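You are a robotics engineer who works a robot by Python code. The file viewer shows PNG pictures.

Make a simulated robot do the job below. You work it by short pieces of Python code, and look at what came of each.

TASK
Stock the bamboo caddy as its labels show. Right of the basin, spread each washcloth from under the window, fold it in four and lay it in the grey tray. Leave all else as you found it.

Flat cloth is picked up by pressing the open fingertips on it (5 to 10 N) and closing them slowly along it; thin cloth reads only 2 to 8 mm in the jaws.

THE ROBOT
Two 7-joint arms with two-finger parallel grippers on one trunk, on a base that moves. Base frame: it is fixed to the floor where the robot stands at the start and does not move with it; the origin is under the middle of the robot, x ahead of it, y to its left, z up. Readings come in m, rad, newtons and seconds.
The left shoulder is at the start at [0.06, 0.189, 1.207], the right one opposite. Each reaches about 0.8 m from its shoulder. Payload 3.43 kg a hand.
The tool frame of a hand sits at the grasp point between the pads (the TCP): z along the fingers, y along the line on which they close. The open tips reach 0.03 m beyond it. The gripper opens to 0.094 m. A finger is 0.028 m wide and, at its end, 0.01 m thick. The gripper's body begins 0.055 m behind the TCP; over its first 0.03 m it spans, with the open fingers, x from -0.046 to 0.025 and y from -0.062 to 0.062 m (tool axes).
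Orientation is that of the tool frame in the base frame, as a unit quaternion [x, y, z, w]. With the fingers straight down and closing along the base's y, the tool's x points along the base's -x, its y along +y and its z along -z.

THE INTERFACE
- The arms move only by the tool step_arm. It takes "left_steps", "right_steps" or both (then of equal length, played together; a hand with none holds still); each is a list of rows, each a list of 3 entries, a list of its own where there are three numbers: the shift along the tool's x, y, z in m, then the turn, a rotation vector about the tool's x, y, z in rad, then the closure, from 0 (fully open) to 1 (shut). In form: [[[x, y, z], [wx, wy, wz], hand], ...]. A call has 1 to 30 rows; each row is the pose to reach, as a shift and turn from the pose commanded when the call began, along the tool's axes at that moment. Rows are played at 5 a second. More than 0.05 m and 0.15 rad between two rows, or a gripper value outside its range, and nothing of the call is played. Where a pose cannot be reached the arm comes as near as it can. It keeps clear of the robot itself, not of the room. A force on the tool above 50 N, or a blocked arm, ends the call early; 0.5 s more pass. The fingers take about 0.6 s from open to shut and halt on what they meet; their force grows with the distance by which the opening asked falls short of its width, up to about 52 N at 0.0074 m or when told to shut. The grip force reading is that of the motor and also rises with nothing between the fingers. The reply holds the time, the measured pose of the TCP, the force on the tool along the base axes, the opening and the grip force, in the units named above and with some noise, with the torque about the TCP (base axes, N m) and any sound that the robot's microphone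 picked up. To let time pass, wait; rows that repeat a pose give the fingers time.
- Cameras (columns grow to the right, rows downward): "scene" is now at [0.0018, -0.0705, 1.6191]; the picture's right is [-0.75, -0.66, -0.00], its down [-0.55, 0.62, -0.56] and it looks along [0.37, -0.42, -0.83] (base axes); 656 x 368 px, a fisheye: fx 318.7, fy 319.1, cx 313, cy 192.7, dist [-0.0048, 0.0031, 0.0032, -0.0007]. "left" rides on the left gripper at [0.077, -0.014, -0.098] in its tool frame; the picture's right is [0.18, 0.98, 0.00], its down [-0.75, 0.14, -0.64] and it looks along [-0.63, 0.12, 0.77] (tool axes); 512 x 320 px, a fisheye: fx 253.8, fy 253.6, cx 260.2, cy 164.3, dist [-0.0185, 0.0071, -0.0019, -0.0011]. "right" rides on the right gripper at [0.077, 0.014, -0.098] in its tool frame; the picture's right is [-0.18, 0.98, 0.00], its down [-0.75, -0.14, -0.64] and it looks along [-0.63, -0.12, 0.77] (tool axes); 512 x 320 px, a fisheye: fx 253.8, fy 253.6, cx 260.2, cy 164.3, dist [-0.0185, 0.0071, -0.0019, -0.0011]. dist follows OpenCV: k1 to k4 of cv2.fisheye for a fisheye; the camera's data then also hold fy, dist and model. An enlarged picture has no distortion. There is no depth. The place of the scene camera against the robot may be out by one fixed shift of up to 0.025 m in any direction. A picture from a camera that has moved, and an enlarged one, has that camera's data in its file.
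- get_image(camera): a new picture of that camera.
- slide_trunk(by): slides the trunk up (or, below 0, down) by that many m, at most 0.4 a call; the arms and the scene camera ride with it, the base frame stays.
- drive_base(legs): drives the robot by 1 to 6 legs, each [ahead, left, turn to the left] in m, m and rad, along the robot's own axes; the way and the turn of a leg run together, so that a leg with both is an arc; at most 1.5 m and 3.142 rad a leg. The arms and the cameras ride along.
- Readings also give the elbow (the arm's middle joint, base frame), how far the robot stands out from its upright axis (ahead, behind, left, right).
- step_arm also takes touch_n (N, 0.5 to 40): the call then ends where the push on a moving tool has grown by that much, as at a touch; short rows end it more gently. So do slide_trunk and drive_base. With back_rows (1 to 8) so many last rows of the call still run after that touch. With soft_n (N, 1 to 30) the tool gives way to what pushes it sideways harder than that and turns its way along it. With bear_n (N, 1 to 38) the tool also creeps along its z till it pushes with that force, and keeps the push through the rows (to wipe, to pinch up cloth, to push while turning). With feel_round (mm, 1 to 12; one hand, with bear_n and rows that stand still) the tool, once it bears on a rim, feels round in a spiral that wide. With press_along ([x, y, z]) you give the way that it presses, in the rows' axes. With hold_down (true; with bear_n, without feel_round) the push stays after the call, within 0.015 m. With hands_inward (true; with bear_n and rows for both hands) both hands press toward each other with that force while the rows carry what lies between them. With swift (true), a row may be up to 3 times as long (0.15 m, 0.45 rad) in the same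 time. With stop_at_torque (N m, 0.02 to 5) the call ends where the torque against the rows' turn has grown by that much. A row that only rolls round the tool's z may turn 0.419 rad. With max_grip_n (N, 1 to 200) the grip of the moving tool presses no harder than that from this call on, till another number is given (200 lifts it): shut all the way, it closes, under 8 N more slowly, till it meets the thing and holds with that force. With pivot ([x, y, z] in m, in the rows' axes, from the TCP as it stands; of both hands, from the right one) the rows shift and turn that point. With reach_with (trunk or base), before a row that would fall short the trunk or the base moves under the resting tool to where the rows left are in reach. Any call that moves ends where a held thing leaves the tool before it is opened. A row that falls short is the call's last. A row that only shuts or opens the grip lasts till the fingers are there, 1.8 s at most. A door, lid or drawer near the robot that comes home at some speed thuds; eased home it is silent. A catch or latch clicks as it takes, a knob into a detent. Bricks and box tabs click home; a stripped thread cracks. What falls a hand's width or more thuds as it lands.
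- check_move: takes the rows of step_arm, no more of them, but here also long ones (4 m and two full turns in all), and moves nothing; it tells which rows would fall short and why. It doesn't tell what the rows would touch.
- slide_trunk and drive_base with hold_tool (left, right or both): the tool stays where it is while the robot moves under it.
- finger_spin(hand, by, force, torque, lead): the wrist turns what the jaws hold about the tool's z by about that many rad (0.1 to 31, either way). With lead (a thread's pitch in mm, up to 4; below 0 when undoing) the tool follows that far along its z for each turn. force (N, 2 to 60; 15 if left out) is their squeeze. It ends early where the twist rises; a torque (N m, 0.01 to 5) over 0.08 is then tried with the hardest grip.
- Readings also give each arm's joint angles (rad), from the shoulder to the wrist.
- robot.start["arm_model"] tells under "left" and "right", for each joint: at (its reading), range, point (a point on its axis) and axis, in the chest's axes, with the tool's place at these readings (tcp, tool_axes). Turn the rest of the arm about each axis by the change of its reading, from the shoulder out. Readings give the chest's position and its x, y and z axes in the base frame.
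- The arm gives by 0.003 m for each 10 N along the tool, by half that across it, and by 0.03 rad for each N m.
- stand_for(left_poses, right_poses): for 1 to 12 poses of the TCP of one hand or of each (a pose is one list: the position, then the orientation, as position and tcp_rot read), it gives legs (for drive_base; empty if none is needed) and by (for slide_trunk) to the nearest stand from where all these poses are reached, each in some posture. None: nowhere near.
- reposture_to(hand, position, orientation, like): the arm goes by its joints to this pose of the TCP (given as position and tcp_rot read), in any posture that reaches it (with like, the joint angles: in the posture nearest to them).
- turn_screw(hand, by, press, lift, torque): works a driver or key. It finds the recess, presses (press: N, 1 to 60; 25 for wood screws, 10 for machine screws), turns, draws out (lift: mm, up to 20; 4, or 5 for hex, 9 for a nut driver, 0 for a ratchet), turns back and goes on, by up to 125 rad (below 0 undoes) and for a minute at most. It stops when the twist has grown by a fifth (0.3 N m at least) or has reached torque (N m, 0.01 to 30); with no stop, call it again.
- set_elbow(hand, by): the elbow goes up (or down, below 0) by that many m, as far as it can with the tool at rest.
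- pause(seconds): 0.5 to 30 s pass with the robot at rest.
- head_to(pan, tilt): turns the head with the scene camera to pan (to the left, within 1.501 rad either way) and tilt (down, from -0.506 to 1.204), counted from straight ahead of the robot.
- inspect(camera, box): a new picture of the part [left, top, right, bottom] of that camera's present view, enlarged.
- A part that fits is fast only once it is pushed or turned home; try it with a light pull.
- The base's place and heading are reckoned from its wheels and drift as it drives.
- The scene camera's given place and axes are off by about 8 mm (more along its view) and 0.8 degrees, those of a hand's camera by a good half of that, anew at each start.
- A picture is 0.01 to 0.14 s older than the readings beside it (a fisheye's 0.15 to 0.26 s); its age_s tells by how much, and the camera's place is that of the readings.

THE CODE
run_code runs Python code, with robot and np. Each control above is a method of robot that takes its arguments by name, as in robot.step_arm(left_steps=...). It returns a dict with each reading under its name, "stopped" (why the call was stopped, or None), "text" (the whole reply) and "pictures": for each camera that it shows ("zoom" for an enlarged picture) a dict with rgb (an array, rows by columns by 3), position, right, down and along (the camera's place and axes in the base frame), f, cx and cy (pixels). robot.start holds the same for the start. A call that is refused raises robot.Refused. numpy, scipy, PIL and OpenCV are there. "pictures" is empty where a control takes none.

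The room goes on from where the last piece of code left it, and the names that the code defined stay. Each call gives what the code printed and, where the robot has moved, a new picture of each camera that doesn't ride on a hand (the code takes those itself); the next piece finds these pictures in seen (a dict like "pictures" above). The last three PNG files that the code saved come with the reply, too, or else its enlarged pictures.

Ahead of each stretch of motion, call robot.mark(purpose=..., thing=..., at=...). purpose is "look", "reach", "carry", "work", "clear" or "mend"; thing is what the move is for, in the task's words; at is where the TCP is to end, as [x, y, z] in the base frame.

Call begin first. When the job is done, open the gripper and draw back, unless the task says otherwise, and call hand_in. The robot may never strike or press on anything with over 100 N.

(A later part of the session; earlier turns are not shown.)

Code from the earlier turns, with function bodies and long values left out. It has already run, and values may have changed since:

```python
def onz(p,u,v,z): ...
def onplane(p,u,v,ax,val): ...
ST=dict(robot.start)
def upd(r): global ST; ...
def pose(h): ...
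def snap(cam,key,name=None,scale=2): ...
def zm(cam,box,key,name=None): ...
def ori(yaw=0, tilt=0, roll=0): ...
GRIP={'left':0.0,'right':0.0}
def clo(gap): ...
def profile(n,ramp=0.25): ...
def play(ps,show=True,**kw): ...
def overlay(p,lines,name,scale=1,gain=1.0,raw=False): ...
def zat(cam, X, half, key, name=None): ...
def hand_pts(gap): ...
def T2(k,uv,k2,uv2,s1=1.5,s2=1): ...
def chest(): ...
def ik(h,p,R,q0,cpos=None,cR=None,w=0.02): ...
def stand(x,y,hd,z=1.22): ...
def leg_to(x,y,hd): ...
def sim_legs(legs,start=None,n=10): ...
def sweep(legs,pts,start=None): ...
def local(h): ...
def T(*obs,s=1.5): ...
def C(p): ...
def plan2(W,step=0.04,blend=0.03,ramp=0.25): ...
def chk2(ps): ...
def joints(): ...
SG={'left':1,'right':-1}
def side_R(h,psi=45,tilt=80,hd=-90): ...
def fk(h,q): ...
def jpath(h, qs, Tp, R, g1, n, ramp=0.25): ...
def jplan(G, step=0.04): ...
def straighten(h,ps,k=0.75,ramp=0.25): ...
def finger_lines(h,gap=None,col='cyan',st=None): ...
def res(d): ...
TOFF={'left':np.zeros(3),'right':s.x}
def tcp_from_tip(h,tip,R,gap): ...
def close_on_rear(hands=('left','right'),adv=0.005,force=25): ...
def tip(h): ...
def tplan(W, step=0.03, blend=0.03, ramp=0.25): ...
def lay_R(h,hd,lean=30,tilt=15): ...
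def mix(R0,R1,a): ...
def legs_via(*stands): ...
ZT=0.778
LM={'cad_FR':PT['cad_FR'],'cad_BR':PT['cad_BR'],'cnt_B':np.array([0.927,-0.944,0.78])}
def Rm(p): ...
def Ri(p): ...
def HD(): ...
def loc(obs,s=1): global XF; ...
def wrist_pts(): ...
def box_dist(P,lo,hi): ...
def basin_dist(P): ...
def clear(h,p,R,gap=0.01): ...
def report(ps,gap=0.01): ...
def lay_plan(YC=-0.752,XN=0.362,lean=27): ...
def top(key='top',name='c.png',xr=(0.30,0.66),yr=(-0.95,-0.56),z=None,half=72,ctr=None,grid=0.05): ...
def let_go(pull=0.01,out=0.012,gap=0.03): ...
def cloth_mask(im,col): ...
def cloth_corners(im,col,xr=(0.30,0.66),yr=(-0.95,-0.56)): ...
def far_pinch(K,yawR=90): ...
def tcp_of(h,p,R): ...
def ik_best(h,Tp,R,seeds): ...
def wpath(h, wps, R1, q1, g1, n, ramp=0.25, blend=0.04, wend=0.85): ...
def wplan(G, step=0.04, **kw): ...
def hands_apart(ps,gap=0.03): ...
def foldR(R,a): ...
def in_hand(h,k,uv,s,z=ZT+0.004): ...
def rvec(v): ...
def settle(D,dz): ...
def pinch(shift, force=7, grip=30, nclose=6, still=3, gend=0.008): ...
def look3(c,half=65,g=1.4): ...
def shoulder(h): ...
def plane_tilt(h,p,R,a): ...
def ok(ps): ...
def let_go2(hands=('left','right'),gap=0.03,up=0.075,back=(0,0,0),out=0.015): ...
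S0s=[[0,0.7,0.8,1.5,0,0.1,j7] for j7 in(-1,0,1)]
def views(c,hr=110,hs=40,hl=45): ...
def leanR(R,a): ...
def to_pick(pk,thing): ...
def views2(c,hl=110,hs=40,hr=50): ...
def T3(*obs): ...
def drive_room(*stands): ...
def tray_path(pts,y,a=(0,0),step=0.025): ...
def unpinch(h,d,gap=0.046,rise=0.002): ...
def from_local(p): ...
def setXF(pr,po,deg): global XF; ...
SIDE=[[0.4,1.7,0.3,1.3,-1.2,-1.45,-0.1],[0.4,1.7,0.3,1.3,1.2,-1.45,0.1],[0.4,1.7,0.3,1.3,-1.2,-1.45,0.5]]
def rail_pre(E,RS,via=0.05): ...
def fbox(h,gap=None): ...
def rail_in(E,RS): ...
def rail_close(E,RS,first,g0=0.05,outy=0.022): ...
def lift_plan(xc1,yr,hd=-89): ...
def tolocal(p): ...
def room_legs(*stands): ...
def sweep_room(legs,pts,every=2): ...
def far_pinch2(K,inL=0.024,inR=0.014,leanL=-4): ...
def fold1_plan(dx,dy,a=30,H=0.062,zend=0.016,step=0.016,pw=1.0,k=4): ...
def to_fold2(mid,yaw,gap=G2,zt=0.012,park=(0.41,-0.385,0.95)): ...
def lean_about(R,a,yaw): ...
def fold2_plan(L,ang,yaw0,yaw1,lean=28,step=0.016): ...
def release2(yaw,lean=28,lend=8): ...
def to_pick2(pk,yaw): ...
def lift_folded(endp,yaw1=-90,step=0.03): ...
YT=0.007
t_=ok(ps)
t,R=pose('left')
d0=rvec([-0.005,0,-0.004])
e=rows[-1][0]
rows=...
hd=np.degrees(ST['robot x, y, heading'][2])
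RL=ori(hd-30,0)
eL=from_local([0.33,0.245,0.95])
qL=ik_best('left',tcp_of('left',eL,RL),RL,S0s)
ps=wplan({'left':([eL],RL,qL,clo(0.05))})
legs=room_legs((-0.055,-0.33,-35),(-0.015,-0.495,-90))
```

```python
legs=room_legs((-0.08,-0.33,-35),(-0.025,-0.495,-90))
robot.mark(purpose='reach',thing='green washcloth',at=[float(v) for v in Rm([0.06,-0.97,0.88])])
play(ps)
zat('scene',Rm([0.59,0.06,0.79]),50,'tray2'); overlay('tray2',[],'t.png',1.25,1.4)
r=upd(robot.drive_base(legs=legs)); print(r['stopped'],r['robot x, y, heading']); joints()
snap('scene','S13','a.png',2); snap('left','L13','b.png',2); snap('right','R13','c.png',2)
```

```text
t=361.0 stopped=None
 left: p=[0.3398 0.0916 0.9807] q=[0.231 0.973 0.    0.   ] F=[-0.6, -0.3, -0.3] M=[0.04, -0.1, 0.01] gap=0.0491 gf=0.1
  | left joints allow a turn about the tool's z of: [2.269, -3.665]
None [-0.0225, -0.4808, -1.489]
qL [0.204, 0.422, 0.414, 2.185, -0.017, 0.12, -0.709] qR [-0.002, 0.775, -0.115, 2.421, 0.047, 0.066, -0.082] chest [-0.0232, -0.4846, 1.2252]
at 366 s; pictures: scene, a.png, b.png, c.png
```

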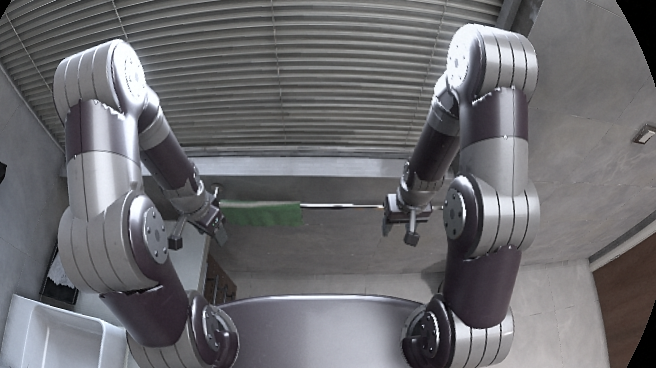

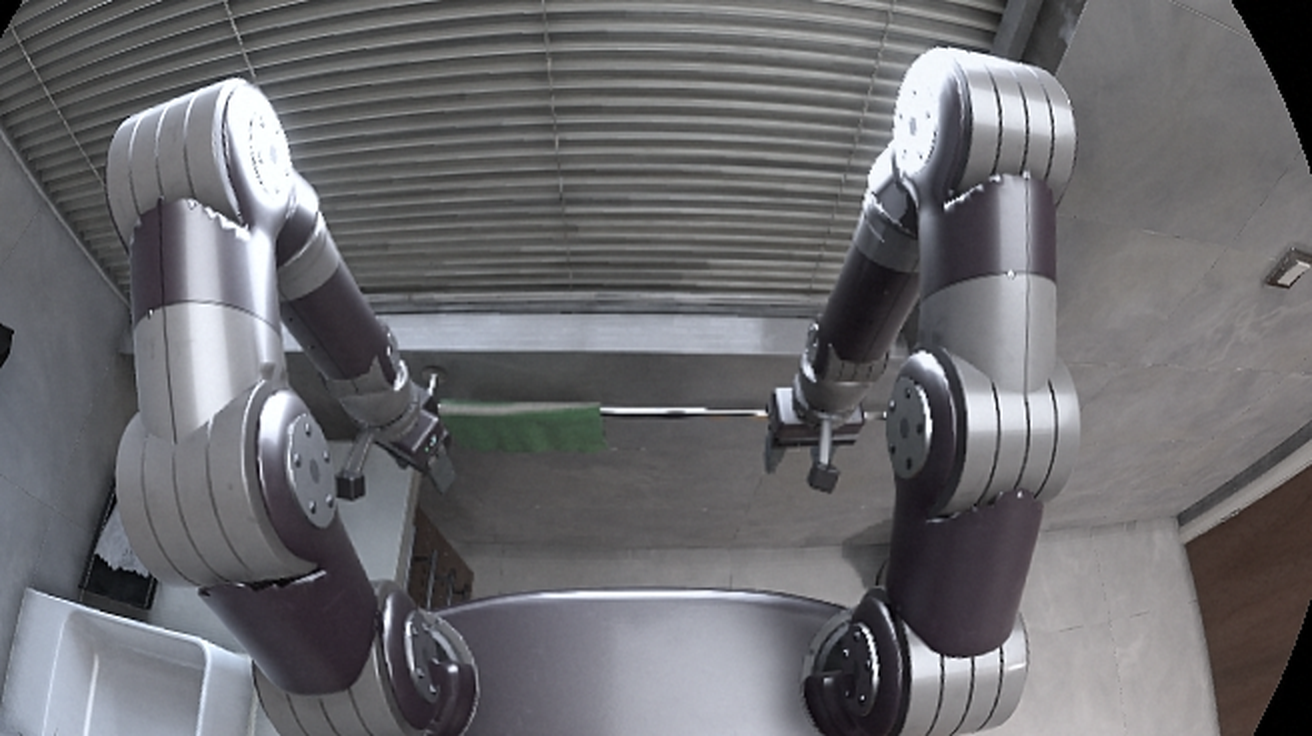

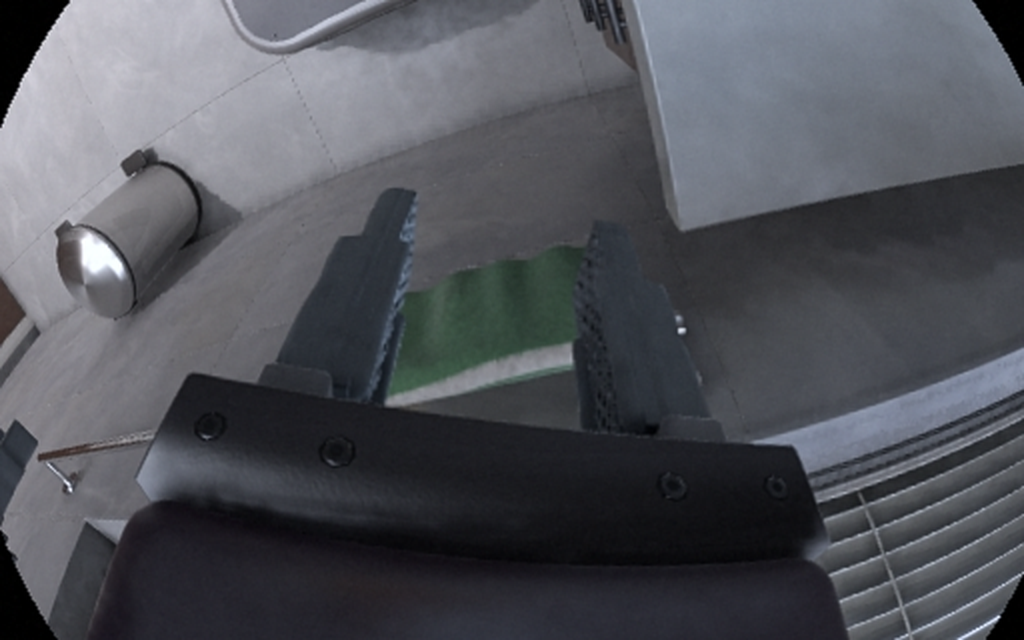

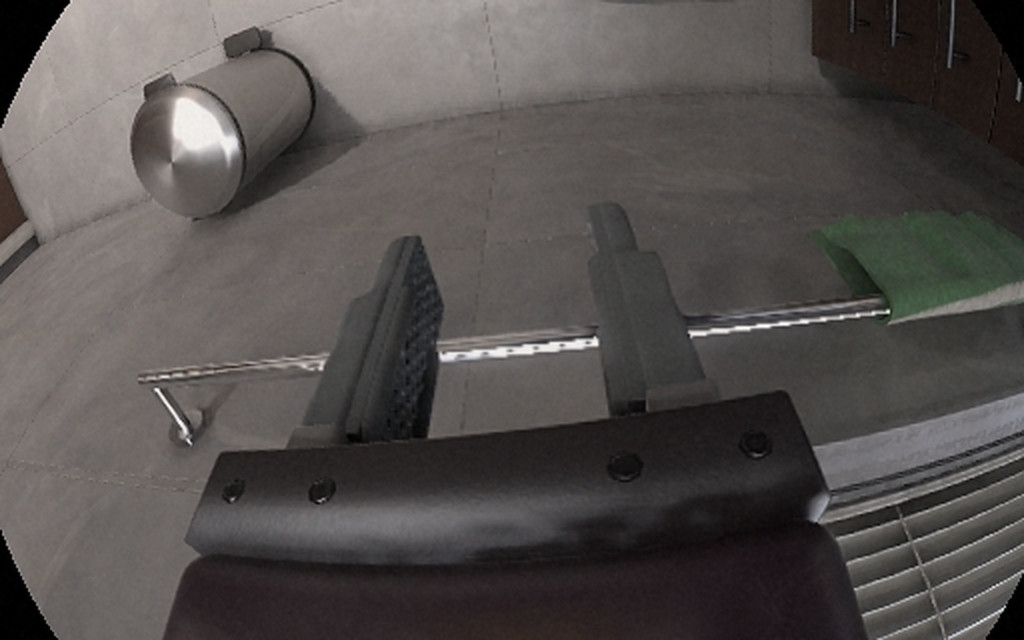

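```python
zm('scene',[210,125,390,285],'S13z'); overlay('S13z',[],'a.png',1.75,1.3)
zm('right',[385,85,505,185],'R13z'); overlay('R13z',[],'b.png',1.5,1.6)
zm('left',[290,70,400,180],'L13z'); overlay('L13z',[],'c.png',1.5,1.5)
zm('right',[215,135,305,215],'R13y')
```

```text
at 366 s; pictures: a.png, b.png, c.png
```

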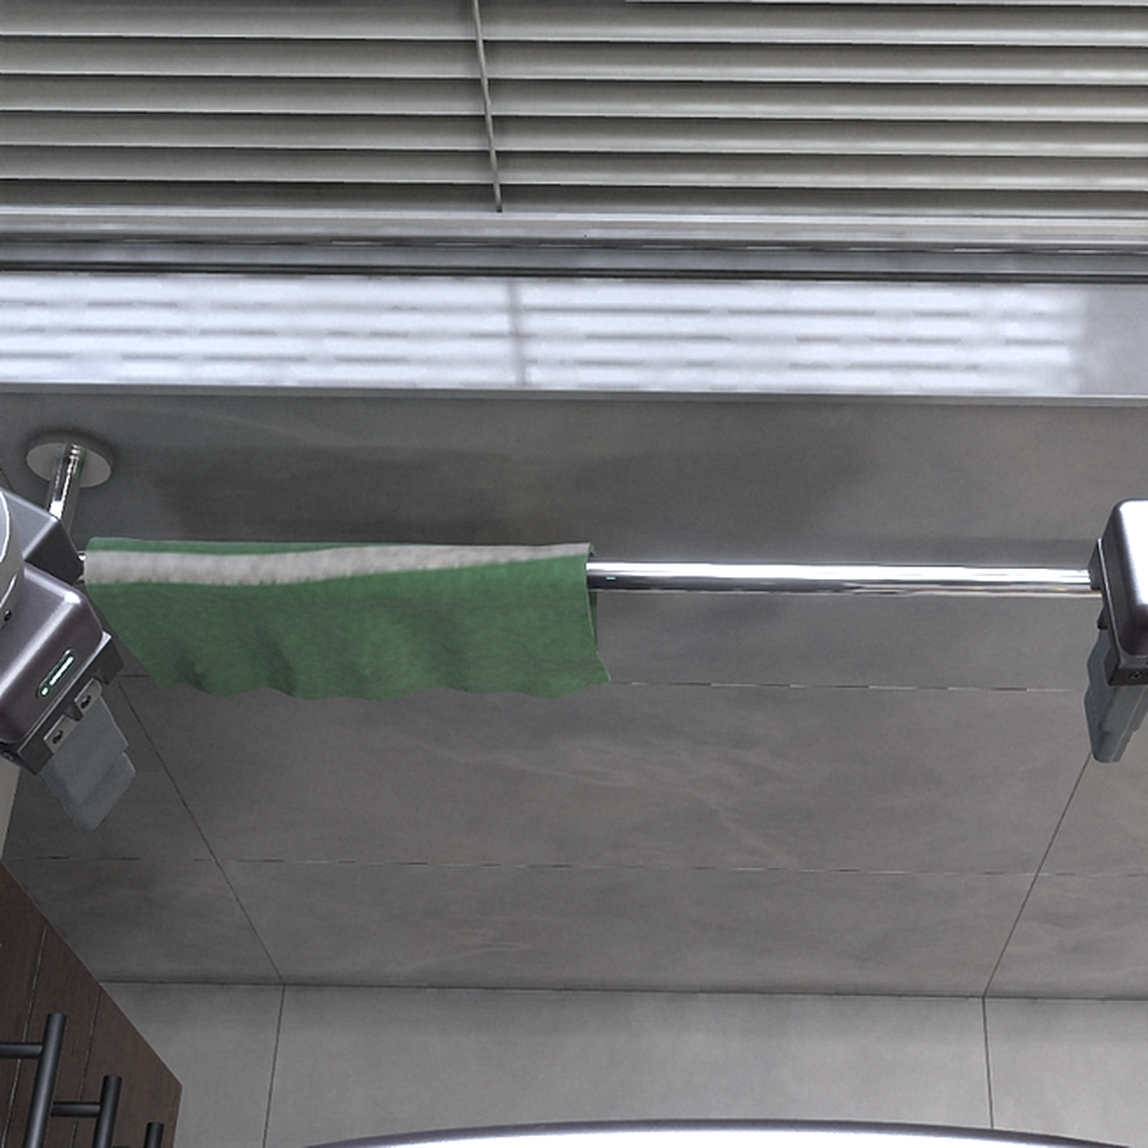

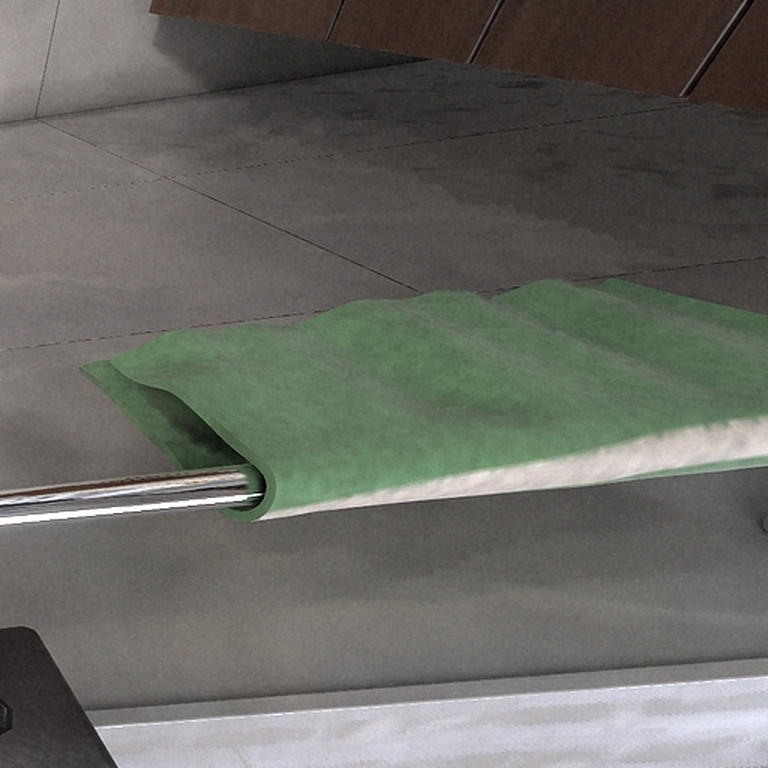

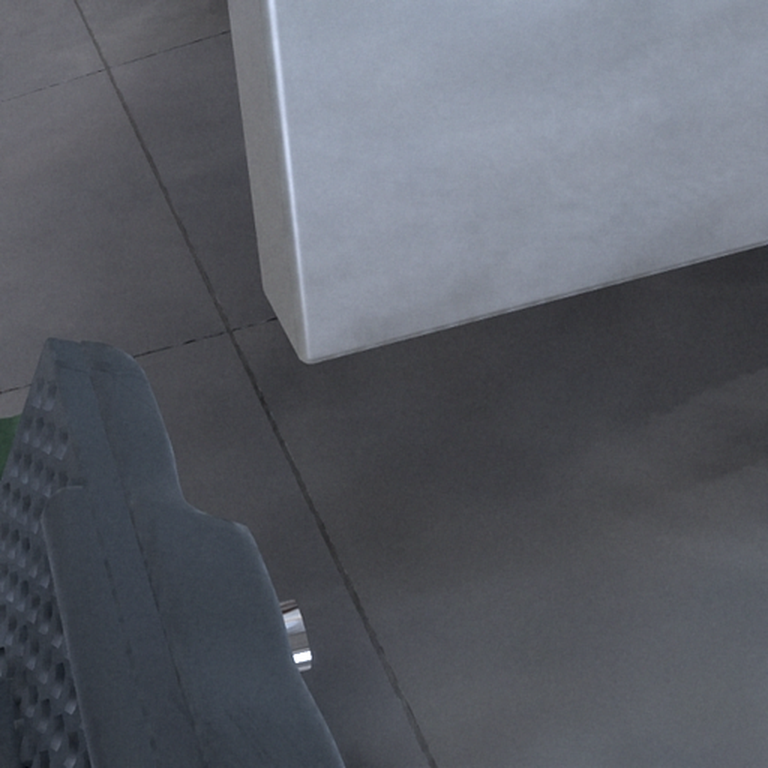

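```python
A,e=T3(('S13z',589,576,1.75),('R13z',250,484,1.5)); print('rail at cloth end',A,e)
print('top of cloth',T3(('S13z',590,548,1.75),('R13z',252,517,1.5)))
print('R corner',T3(('S13z',609,681,1.75),('R13z',110,361,1.5)),'L corner',T3(('S13z',157,686,1.75),('R13z',607,278,1.5)))
Q=[onz(C('S13z'),u/1.75,v/1.75,0.838) for u,v in((84,565),(600,576),(850,580),(1085,584))]; print(np.round(Q,4))
print(onz(C('R13z'),2/1.5,508/1.5,0.838),onz(C('R13z'),200/1.5,488/1.5,0.838),onz(C('R13'),300/2,366/2,0.838),onz(C('R13'),520/2,344/2,0.838))
cf=onz(C('L13z'),308/1.5,360/1.5,ZT); print(cf,onz(C('L13z'),268/1.5,0,ZT),onz(C('L13z'),767/1.5,241/1.5,ZT))
```

```text
rail at cloth end [ 0.0574 -0.9484  0.8375] [0.0005, 0.0005]
top of cloth (array([ 0.0577, -0.9588,  0.8453]), [0.0007, 0.0007])
R corner (array([ 0.05  , -0.9406,  0.7462]), [0.0004, 0.0004]) L corner (array([ 0.2858, -0.9306,  0.7243]), [0.0018, 0.0018])
[[ 0.2955 -0.9387  0.838 ]
 [ 0.0519 -0.9487  0.838 ]
 [-0.065  -0.9542  0.838 ]
 [-0.1744 -0.9593  0.838 ]]
[-0.0352 -0.9515  0.838 ] [ 0.0385 -0.9479  0.838 ] [-0.3424 -0.9677  0.838 ] [-0.1942 -0.9596  0.838 ]
[ 0.3414 -0.906   0.778 ] [ 0.3368 -0.8226  0.778 ] [ 0.4416 -0.9019  0.778 ]
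at 366 s; pictures: none, as the robot has not moved
```

```python
setXF(LM['cnt_F'],cf,2.55)
rail=lambda x:np.array([x,-0.9484+0.0438*(x-0.0574),0.8375])
RR=ori(-90+2.5,0); e=rail(0.095)+[0,0,0.028]
ps=wplan({'right':([(tip('right')*0.35+e*0.65)*[1,1,0]+[0,0,0.915],e],RR,ik_best('right',tcp_of('right',e,RR),RR,S0s),clo(0.03))},step=0.035)
t_=ok(ps); print(len(ps['right']),t_); report(ps,0.03); ha=hands_apart({'right':ps['right'],'left':[(*pose('left'),0)]*len(ps['right'])},0.05); print(ha)
if 'every row' in t_ and ha>0.03:
    robot.mark(purpose='reach',thing='green washcloth',at=[float(v) for v in ps['right'][-1][0]-[0,0,0.016]])
    play(ps); joints()
    zat('right',tip('right')+[0,0,-0.02],110,'cr'); overlay('cr',fbox('right')+[([rail(x) for x in np.linspace(-0.05,0.2,10)],'red')],'a.png',1.5,1.5)
    zat('scene',rail(0.09),40,'cs'); overlay('cs',fbox('right'),'b.png',1.25,1.3)
```

```text
XF [-0.0162  0.019   0.0445]
10 every row is in reach
right {'basin': 0.512, 'sill': 0.043, 'blind': 0.074, 'caddy': 0.519, 'tray': 0.643, 'rail': 0.016, 'top': 0.261}
0.079
t=369.0 stopped=None
 right: p=[ 0.0969 -0.9513  0.895 ] q=[ 0.691  0.723  0.    -0.002] F=[0.2, 0.5, -0.1] M=[-0.09, 0.02, 0.01] gap=0.0312 gf=0.2
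  | right joints allow a turn about the tool's z of: [2.269, -3.491]
qL [0.204, 0.421, 0.414, 2.187, -0.019, 0.119, -0.707] qR [-0.579, 1.34, -0.236, 1.421, -0.002, 0.618, 0.614] chest [-0.0223, -0.4847, 1.2254]
at 369 s; pictures: scene, a.png, b.png
```

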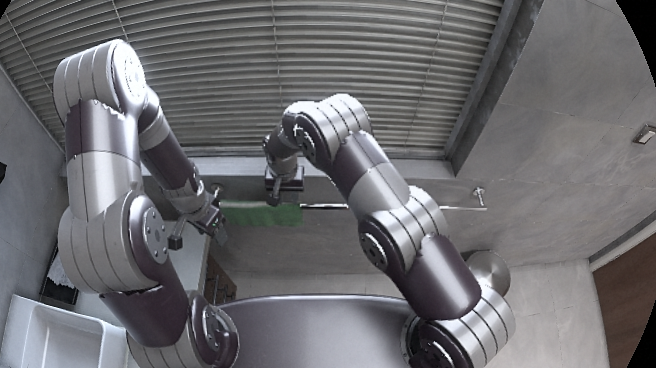

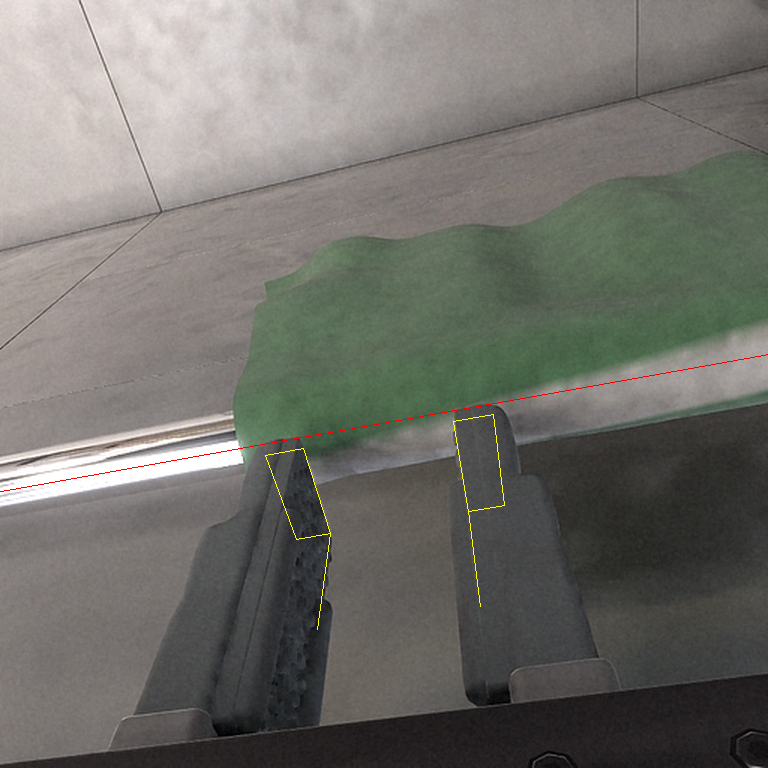

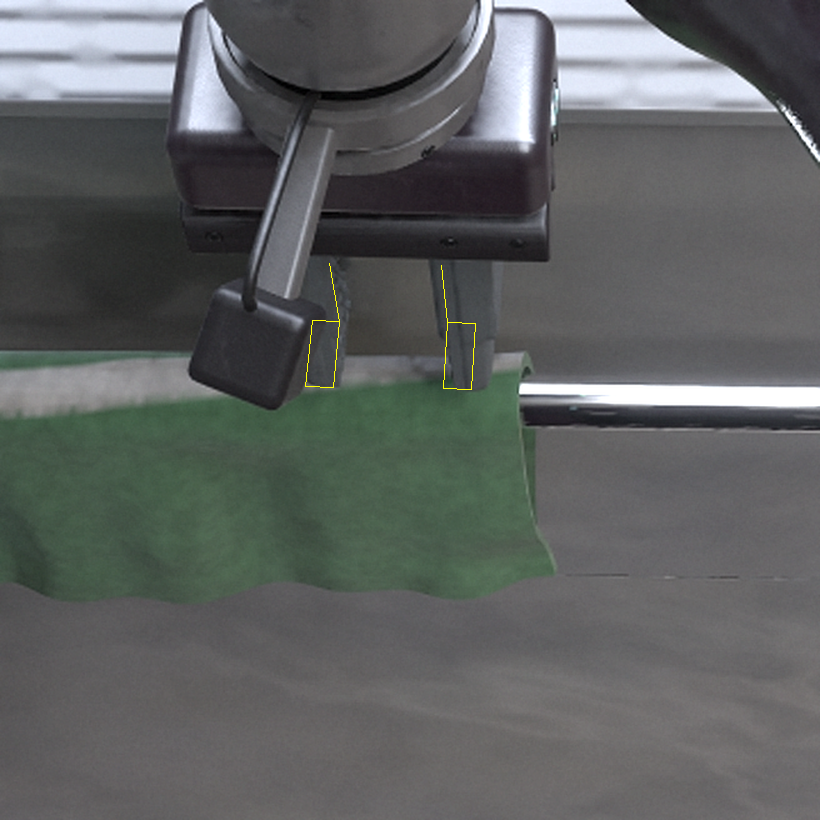

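```python
robot.mark(purpose='work',thing='slide the green washcloth along the rail, clear of the counter',at=[float(v) for v in pose('right')[0]+[-0.165,-0.005,-0.016]])
t,R=pose('right'); g=GRIP['right']
play({'right':[(t+[0,0.001,-0.005],R,g),(t+[0,0.002,-0.010],R,g),(t+[0,0.002,-0.014],R,g)]},touch_n=2.5)
t,R=pose('right'); print(tip('right'))
d=np.array([-0.165,-0.165*0.0438,0])
rows=[(t,R,g)]*3+[(t+d*u,R,g) for u in profile(11)]
print(ok({'right':rows}))
play({'right':rows},bear_n=3); print(tip('right'))
zat('right',tip('right')+[0,0,-0.02],110,'cr'); overlay('cr',[],'a.png',1.5,1.5)
zat('left',rail(0.03)-[0,0,0.05],70,'cl'); overlay('cl',[],'b.png',1.5,1.5)
zat('scene',rail(0.03),70,'cs'); overlay('cs',[],'c.png',1.5,1.3)
```

```text
t=370.8 stopped=stopped in row 3 (right hand): the force on the tool changed by as much as was asked; the commanded pose now lies on the row's line, as far along as the tool got
 right: p=[ 0.0967 -0.9491  0.8819] q=[ 0.691  0.723  0.    -0.002] F=[-0.1, 0.2, 1.3] M=[-0.06, -0.02, 0.01] gap=0.0293 gf=0.2
  | right joints allow a turn about the tool's z of: [2.269, -3.491] | stopped in row 3 (right hand): the force on the tool changed by as much as was asked; the commanded pose now lies on the row's line, as far along as the tool got
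[ 0.0938 -0.9442  0.8523]
every row is in reach
t=374.2 stopped=None
 right: p=[-0.0694 -0.9562  0.8805] q=[0.692 0.722 0.    0.   ] F=[0.8, 0.1, 2.5] M=[-0.05, -0.02, 0.0] gap=0.0293 gf=0.0
  | right joints allow a turn about the tool's z of: [2.618, -3.316]
[-0.0722 -0.9514  0.8509]
at 374 s; pictures: scene, a.png, b.png, c.png
```

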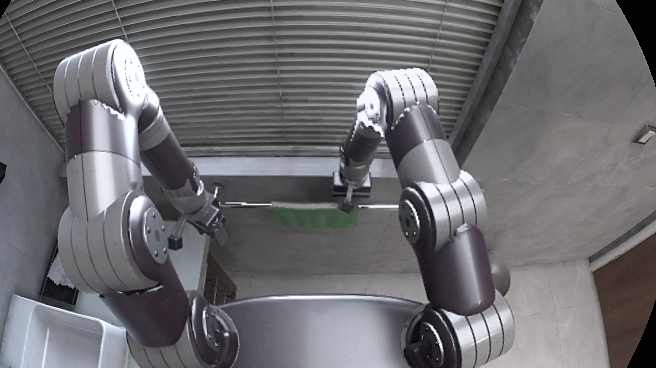

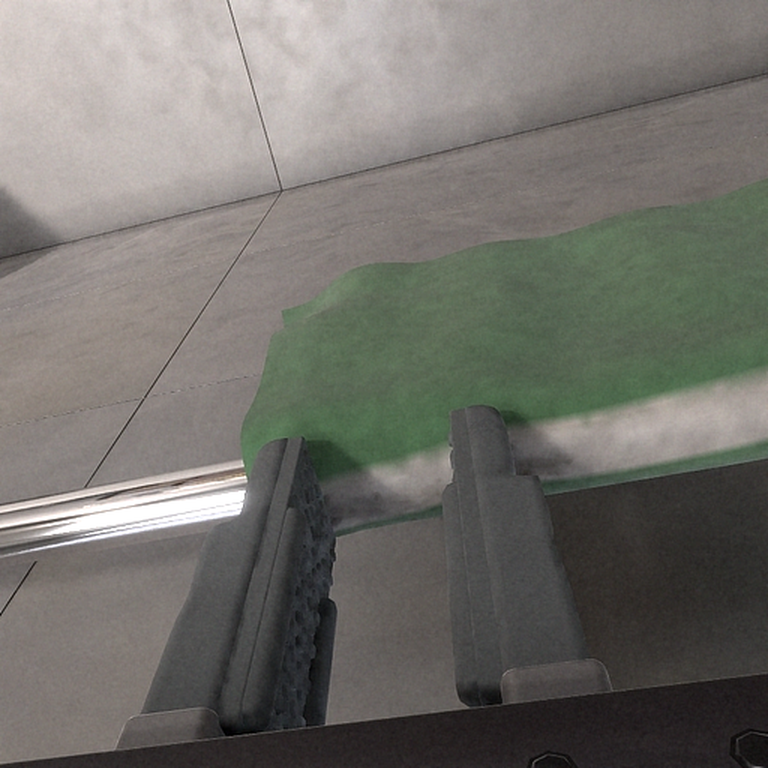

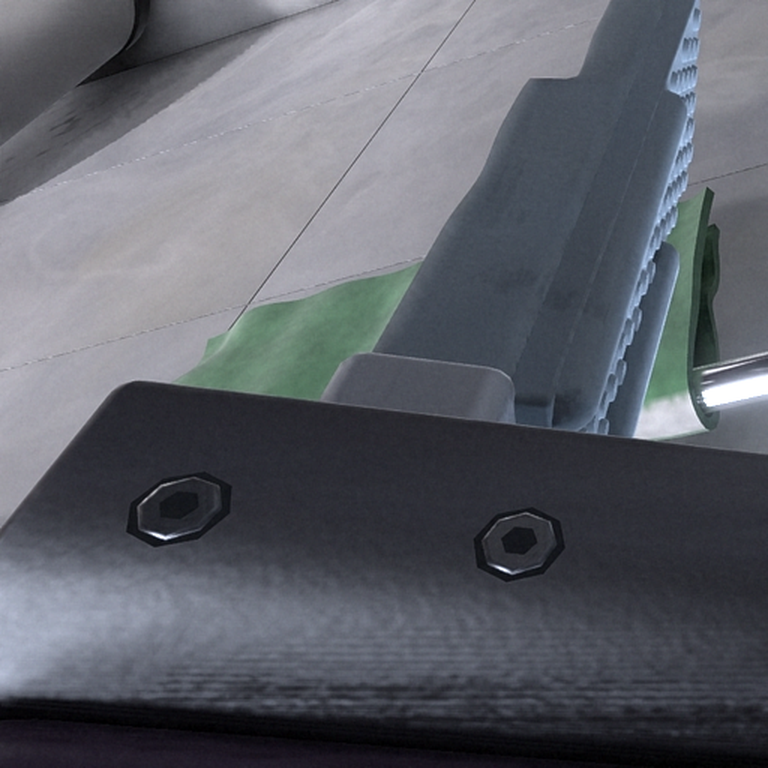

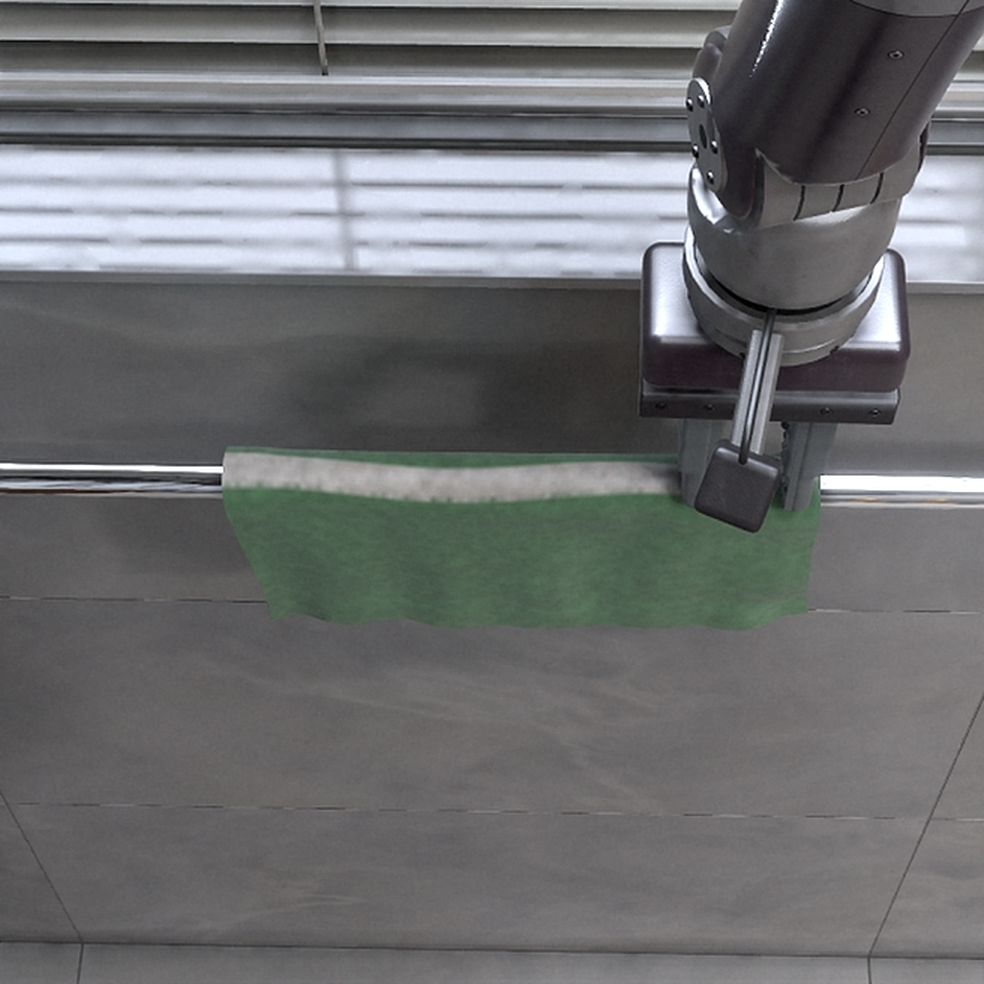

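```python
print('L',T(('cs',273,617),('cl',707,187)))
print('R',T(('cs',807,612),('cr',273,331),('cl',208,340)),T(('cs',807,612),('cr',273,331)),T(('cs',807,612),('cr',283,312)),T(('cs',807,612),('cl',208,340)))
zat('right',np.array([-0.116,-0.948,0.746]),25,'cr2'); overlay('cr2',[],'a.png',1.25,1.6)
zat('left',np.array([0.122,-0.937,0.74]),25,'cl2'); overlay('cl2',[],'b.png',1.25,1.7)
zat('scene',np.array([-0.116,-0.948,0.76]),18,'cs2'); overlay('cs2',[],'c.png',1.0,1.5)
```

```text
L (array([ 0.1308, -0.9351,  0.7279]), [0.0006, 0.0006])
R (array([-0.1143, -0.9519,  0.7362]), [0.002, 0.0029, 0.0015]) (array([-0.1152, -0.9554,  0.7298]), [0.0023, 0.0023]) (array([-0.1116, -0.9497,  0.7361]), [0.0013, 0.0013]) (array([-0.1125, -0.9493,  0.7379]), [0.0002, 0.0002])
at 374 s; pictures: a.png, b.png, c.png
```

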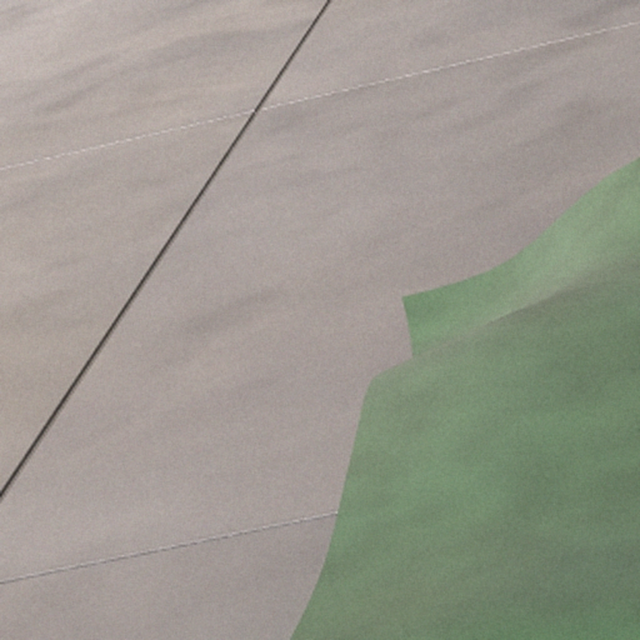

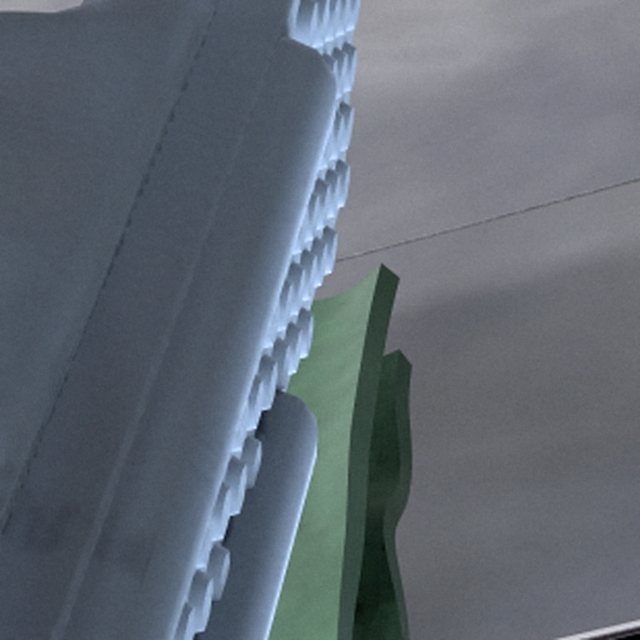

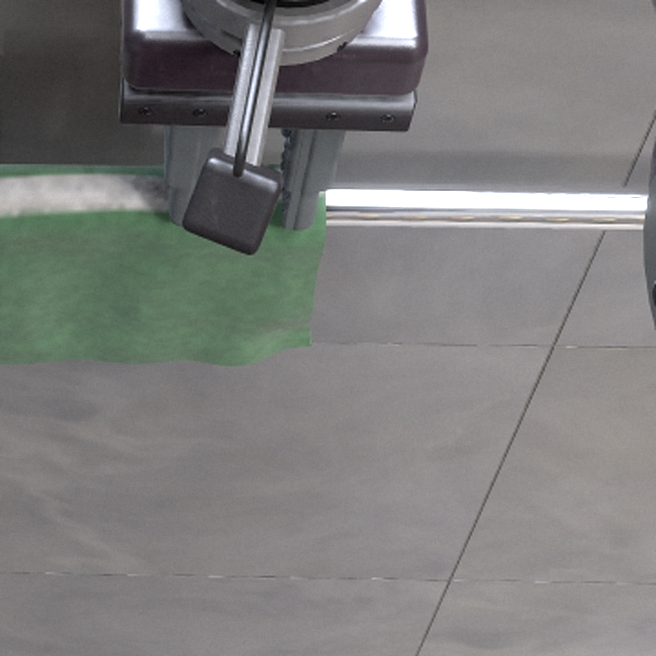

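```python
GP=np.array([0,0,0.024])
E={'left':np.array([0.131,-0.939,0.741]),'right':np.array([-0.112,-0.952,0.750])}
def arm_counter(h,q):
    P=fk(h,q)[2]; S=np.concatenate([np.linspace(P[i],P[i+1],12) for i in range(2,6)])
    return float(box_dist(Ri(S),[0.315,-0.944,0],[0.93,0.25,ZT]).min())
for psi,tl in((45,80),(45,72),(50,80),(50,72),(48,68)):
    R=side_R('left',psi,tl,-90+HD()); Tp=tcp_from_tip('left',E['left']+[0.012,0.022,0],R,0.05); q,e,er=ik('left',Tp,R,np.array(SIDE[0]))
    print(psi,tl,np.round(q,2),round(e,4),round(er,3),'axis-counter',round(arm_counter('left',q),3),'hand',round(float(clear('left',Tp,R,0.05)['top']),3))
```

```text
45 80 [ 0.42  1.89  0.31  1.17 -1.21 -1.47 -0.22] 0.0 0.0 axis-counter 0.052 hand 0.0
45 72 [ 0.39  1.76  0.36  1.31 -1.14 -1.36 -0.27] 0.0 0.0 axis-counter 0.067 hand 0.017
50 80 [ 0.38  1.89  0.34  1.2  -1.08 -1.53 -0.26] 0.0 0.0 axis-counter 0.068 hand 0.013
50 72 [ 0.35  1.76  0.38  1.33 -1.01 -1.43 -0.3 ] 0.0 0.0 axis-counter 0.081 hand 0.03
48 68 [ 0.34  1.7   0.39  1.38 -1.02 -1.35 -0.3 ] 0.0 0.0 axis-counter 0.087 hand 0.04
at 374 s; pictures: none, as the robot has not moved
```

```python
RS={'left':side_R('left',45,69,-90+HD()),'right':side_R('right',45,80,-90+HD())}
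G={}
for h in SG:
    Tp=tcp_from_tip(h,E[h]+[SG[h]*0.013,0.020,0],RS[h],0.05); q=ik(h,Tp,RS[h],np.array(SIDE[0]))[0]
    e=Tp+RS[h].apply(GP+TOFF[h]); p0=tip(h)
    wp=[p0*0.25+e*0.75+[-0.005,0.02,0.0],e] if h=='left' else [p0+[0,0.012,0.022],p0+[-0.015,0.075,0.012],e+[-0.005,0.035,0.04],e]
    G[h]=(wp,RS[h],q,clo(0.05))
ps=wplan(G,step=0.036); print(len(ps['left']),ok(ps)); report(ps,0.05); print(hands_apart(ps,0.05))
print([round(float(clear('right',p,R,0.05)['rail']),3) for p,R,g in ps['right']])
print([round(float(clear('left',p,R,0.05)['top']),3) for p,R,g in ps['left']])
```

```text
18 every row is in reach
left {'basin': 0.251, 'sill': 0.072, 'blind': 0.134, 'caddy': 0.271, 'tray': 0.426, 'rail': 0.052, 'top': 0.03}
right {'basin': 0.653, 'sill': 0.044, 'blind': 0.079, 'caddy': 0.613, 'tray': 0.803, 'rail': 0.005, 'top': 0.397}
0.174
[0.005, 0.01, 0.017, 0.022, 0.022, 0.023, 0.026, 0.03, 0.034, 0.035, 0.036, 0.04, 0.043, 0.045, 0.047, 0.047, 0.055, 0.059]
[0.255, 0.249, 0.238, 0.222, 0.203, 0.175, 0.148, 0.123, 0.1, 0.081, 0.068, 0.059, 0.048, 0.051, 0.056, 0.05, 0.037, 0.03]
at 374 s; pictures: scene
```

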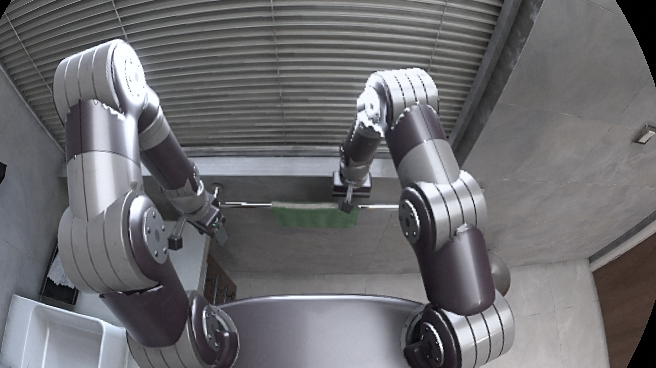

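```python
robot.mark(purpose='reach',thing='green washcloth',at=[float(v) for v in ps['left'][-1][0]])
play(ps); joints()
for h,k in(('left','cl'),('right','cr')): zat(h,E[h]+[0,0,0.01],70,k)
zat('scene',(E['left']+E['right'])/2,65,'cs')
for h,k,n in(('left','cl','a.png'),('right','cr','b.png')): overlay(k,[([E[h]],'red'),([E[h]-[0,0,0.013]],'yellow')],n,1.5,1.6)
overlay('cs',[([E[h]],'red') for h in SG]+fbox('left')+fbox('right'),'c.png',1.5,1.4)
```

```text
t=378.6 stopped=None
 left: p=[ 0.1436 -0.8815  0.7518] q=[ 0.755  0.334 -0.517  0.228] F=[-0.3, 0.5, -0.8] M=[-0.11, 0.07, 0.09] gap=0.0491 gf=0.1
 right: p=[-0.1259 -0.893   0.7586] q=[ 0.277  0.714 -0.234  0.599] F=[0.5, 0.8, -0.8] M=[-0.11, -0.08, -0.11] gap=0.0503 gf=0.2
  | left joints allow a turn about the tool's z of: [2.793, -3.316] | right joints allow a turn about the tool's z of: [3.316, -2.793]
qL [0.375, 1.707, 0.401, 1.311, -1.11, -1.316, -0.267] qR [0.407, 1.909, 0.227, 1.337, -1.126, -1.538, -0.307] chest [-0.0236, -0.4843, 1.2288]
at 379 s; pictures: scene, a.png, b.png, c.png
```

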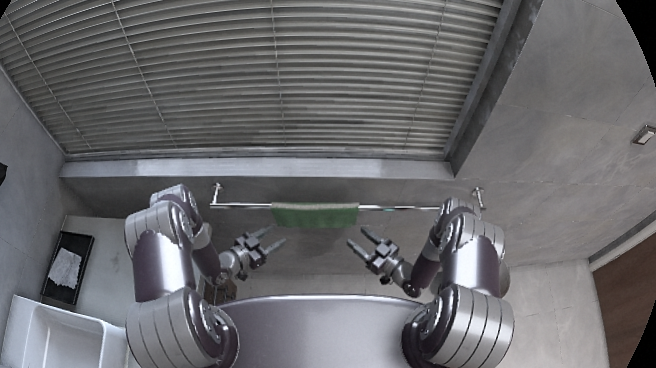

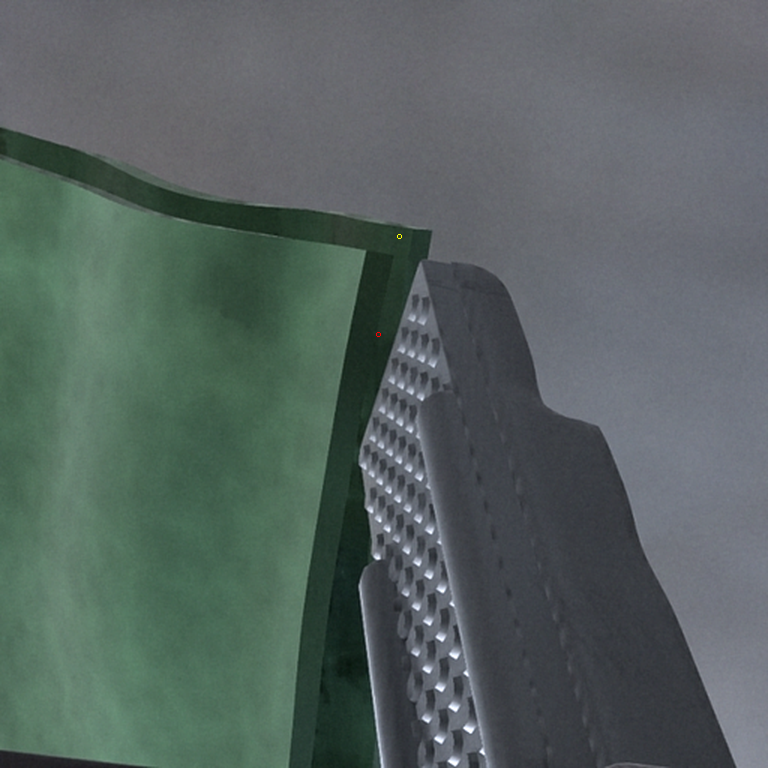

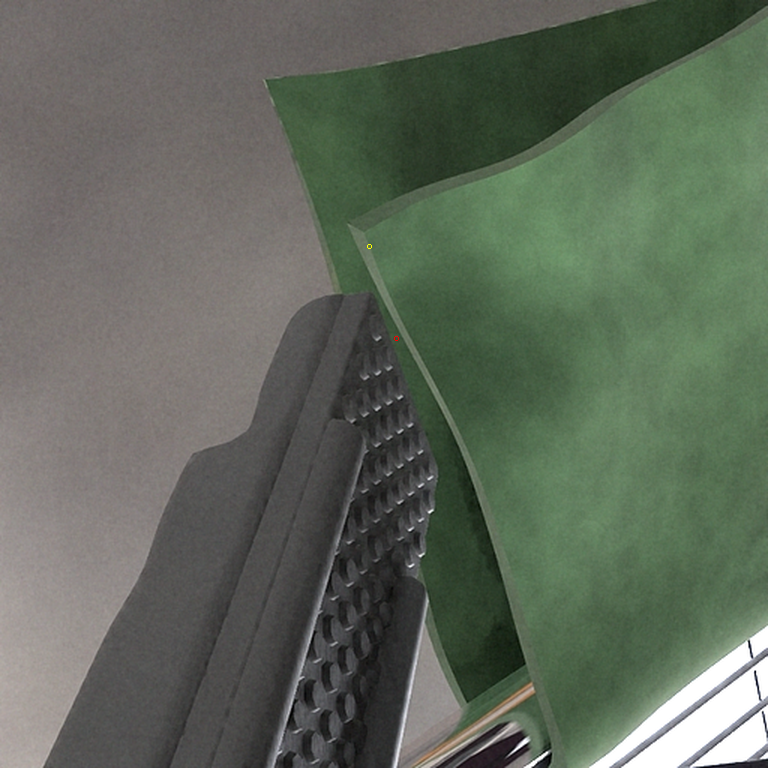

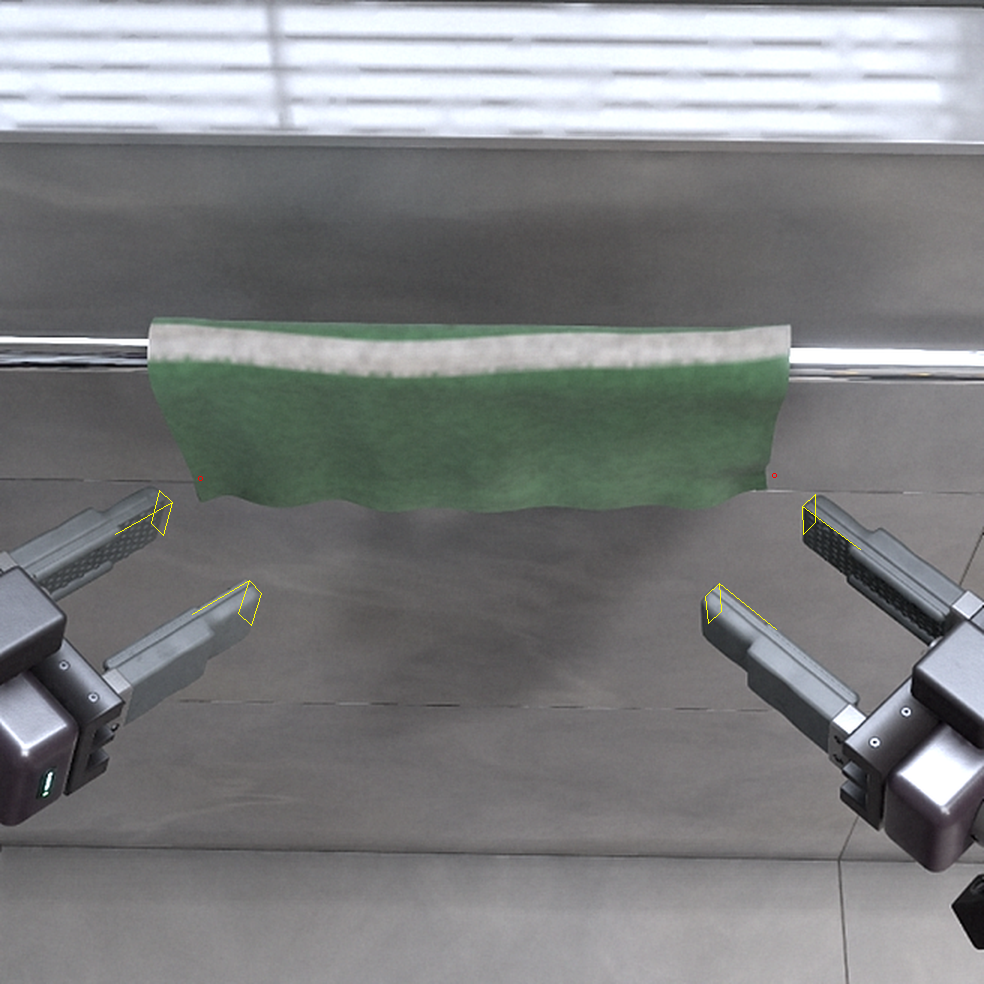

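```python
print('L front',T(('cs',201,501),('cl',365,250)),T3(('cl2',382,264,1.25),('cl',365,250,1.5)))
print('L rear',T3(('cl2',386,356,1.25),('cl',412,229,1.5)))
print('R front',T(('cs',766,489),('cr',366,231)),T3(('cr2',404,297,1.25),('cr',366,231,1.5)))
print('R rear (before slide)',T3(('S13z',597,640,1.75),('R13z',80,368,1.5)))
for y in(-0.96,-0.965,-0.97,-0.975): print(np.round(onplane(C('cr'),267/1.5,79/1.5,1,y),4))
for h,k in(('left','cl'),('right','cr')):
    o='right' if h=='left' else 'left'
    zat(o,E[h],22,'x'+h); overlay('x'+h,[([E[h]],'red')],'a.png' if h=='left' else 'b.png',1.25,1.8)
```

```text
L front (array([ 0.1304, -0.9333,  0.7304]), [0.0007, 0.0007]) (array([ 0.131 , -0.9326,  0.7301]), [0.0008, 0.0008])
L rear (array([ 0.124 , -0.9539,  0.7276]), [0.0003, 0.0003])
R front (array([-0.1105, -0.9533,  0.7352]), [0.0005, 0.0005]) (array([-0.1121, -0.9496,  0.7341]), [0.001, 0.001])
R rear (before slide) (array([ 0.0612, -0.9715,  0.713 ]), [0.0079, 0.0079])
[-0.1144 -0.96    0.7147]
[-0.1117 -0.965   0.7153]
[-0.1091 -0.97    0.7159]
[-0.1064 -0.975   0.7166]
at 379 s; pictures: a.png, b.png
```

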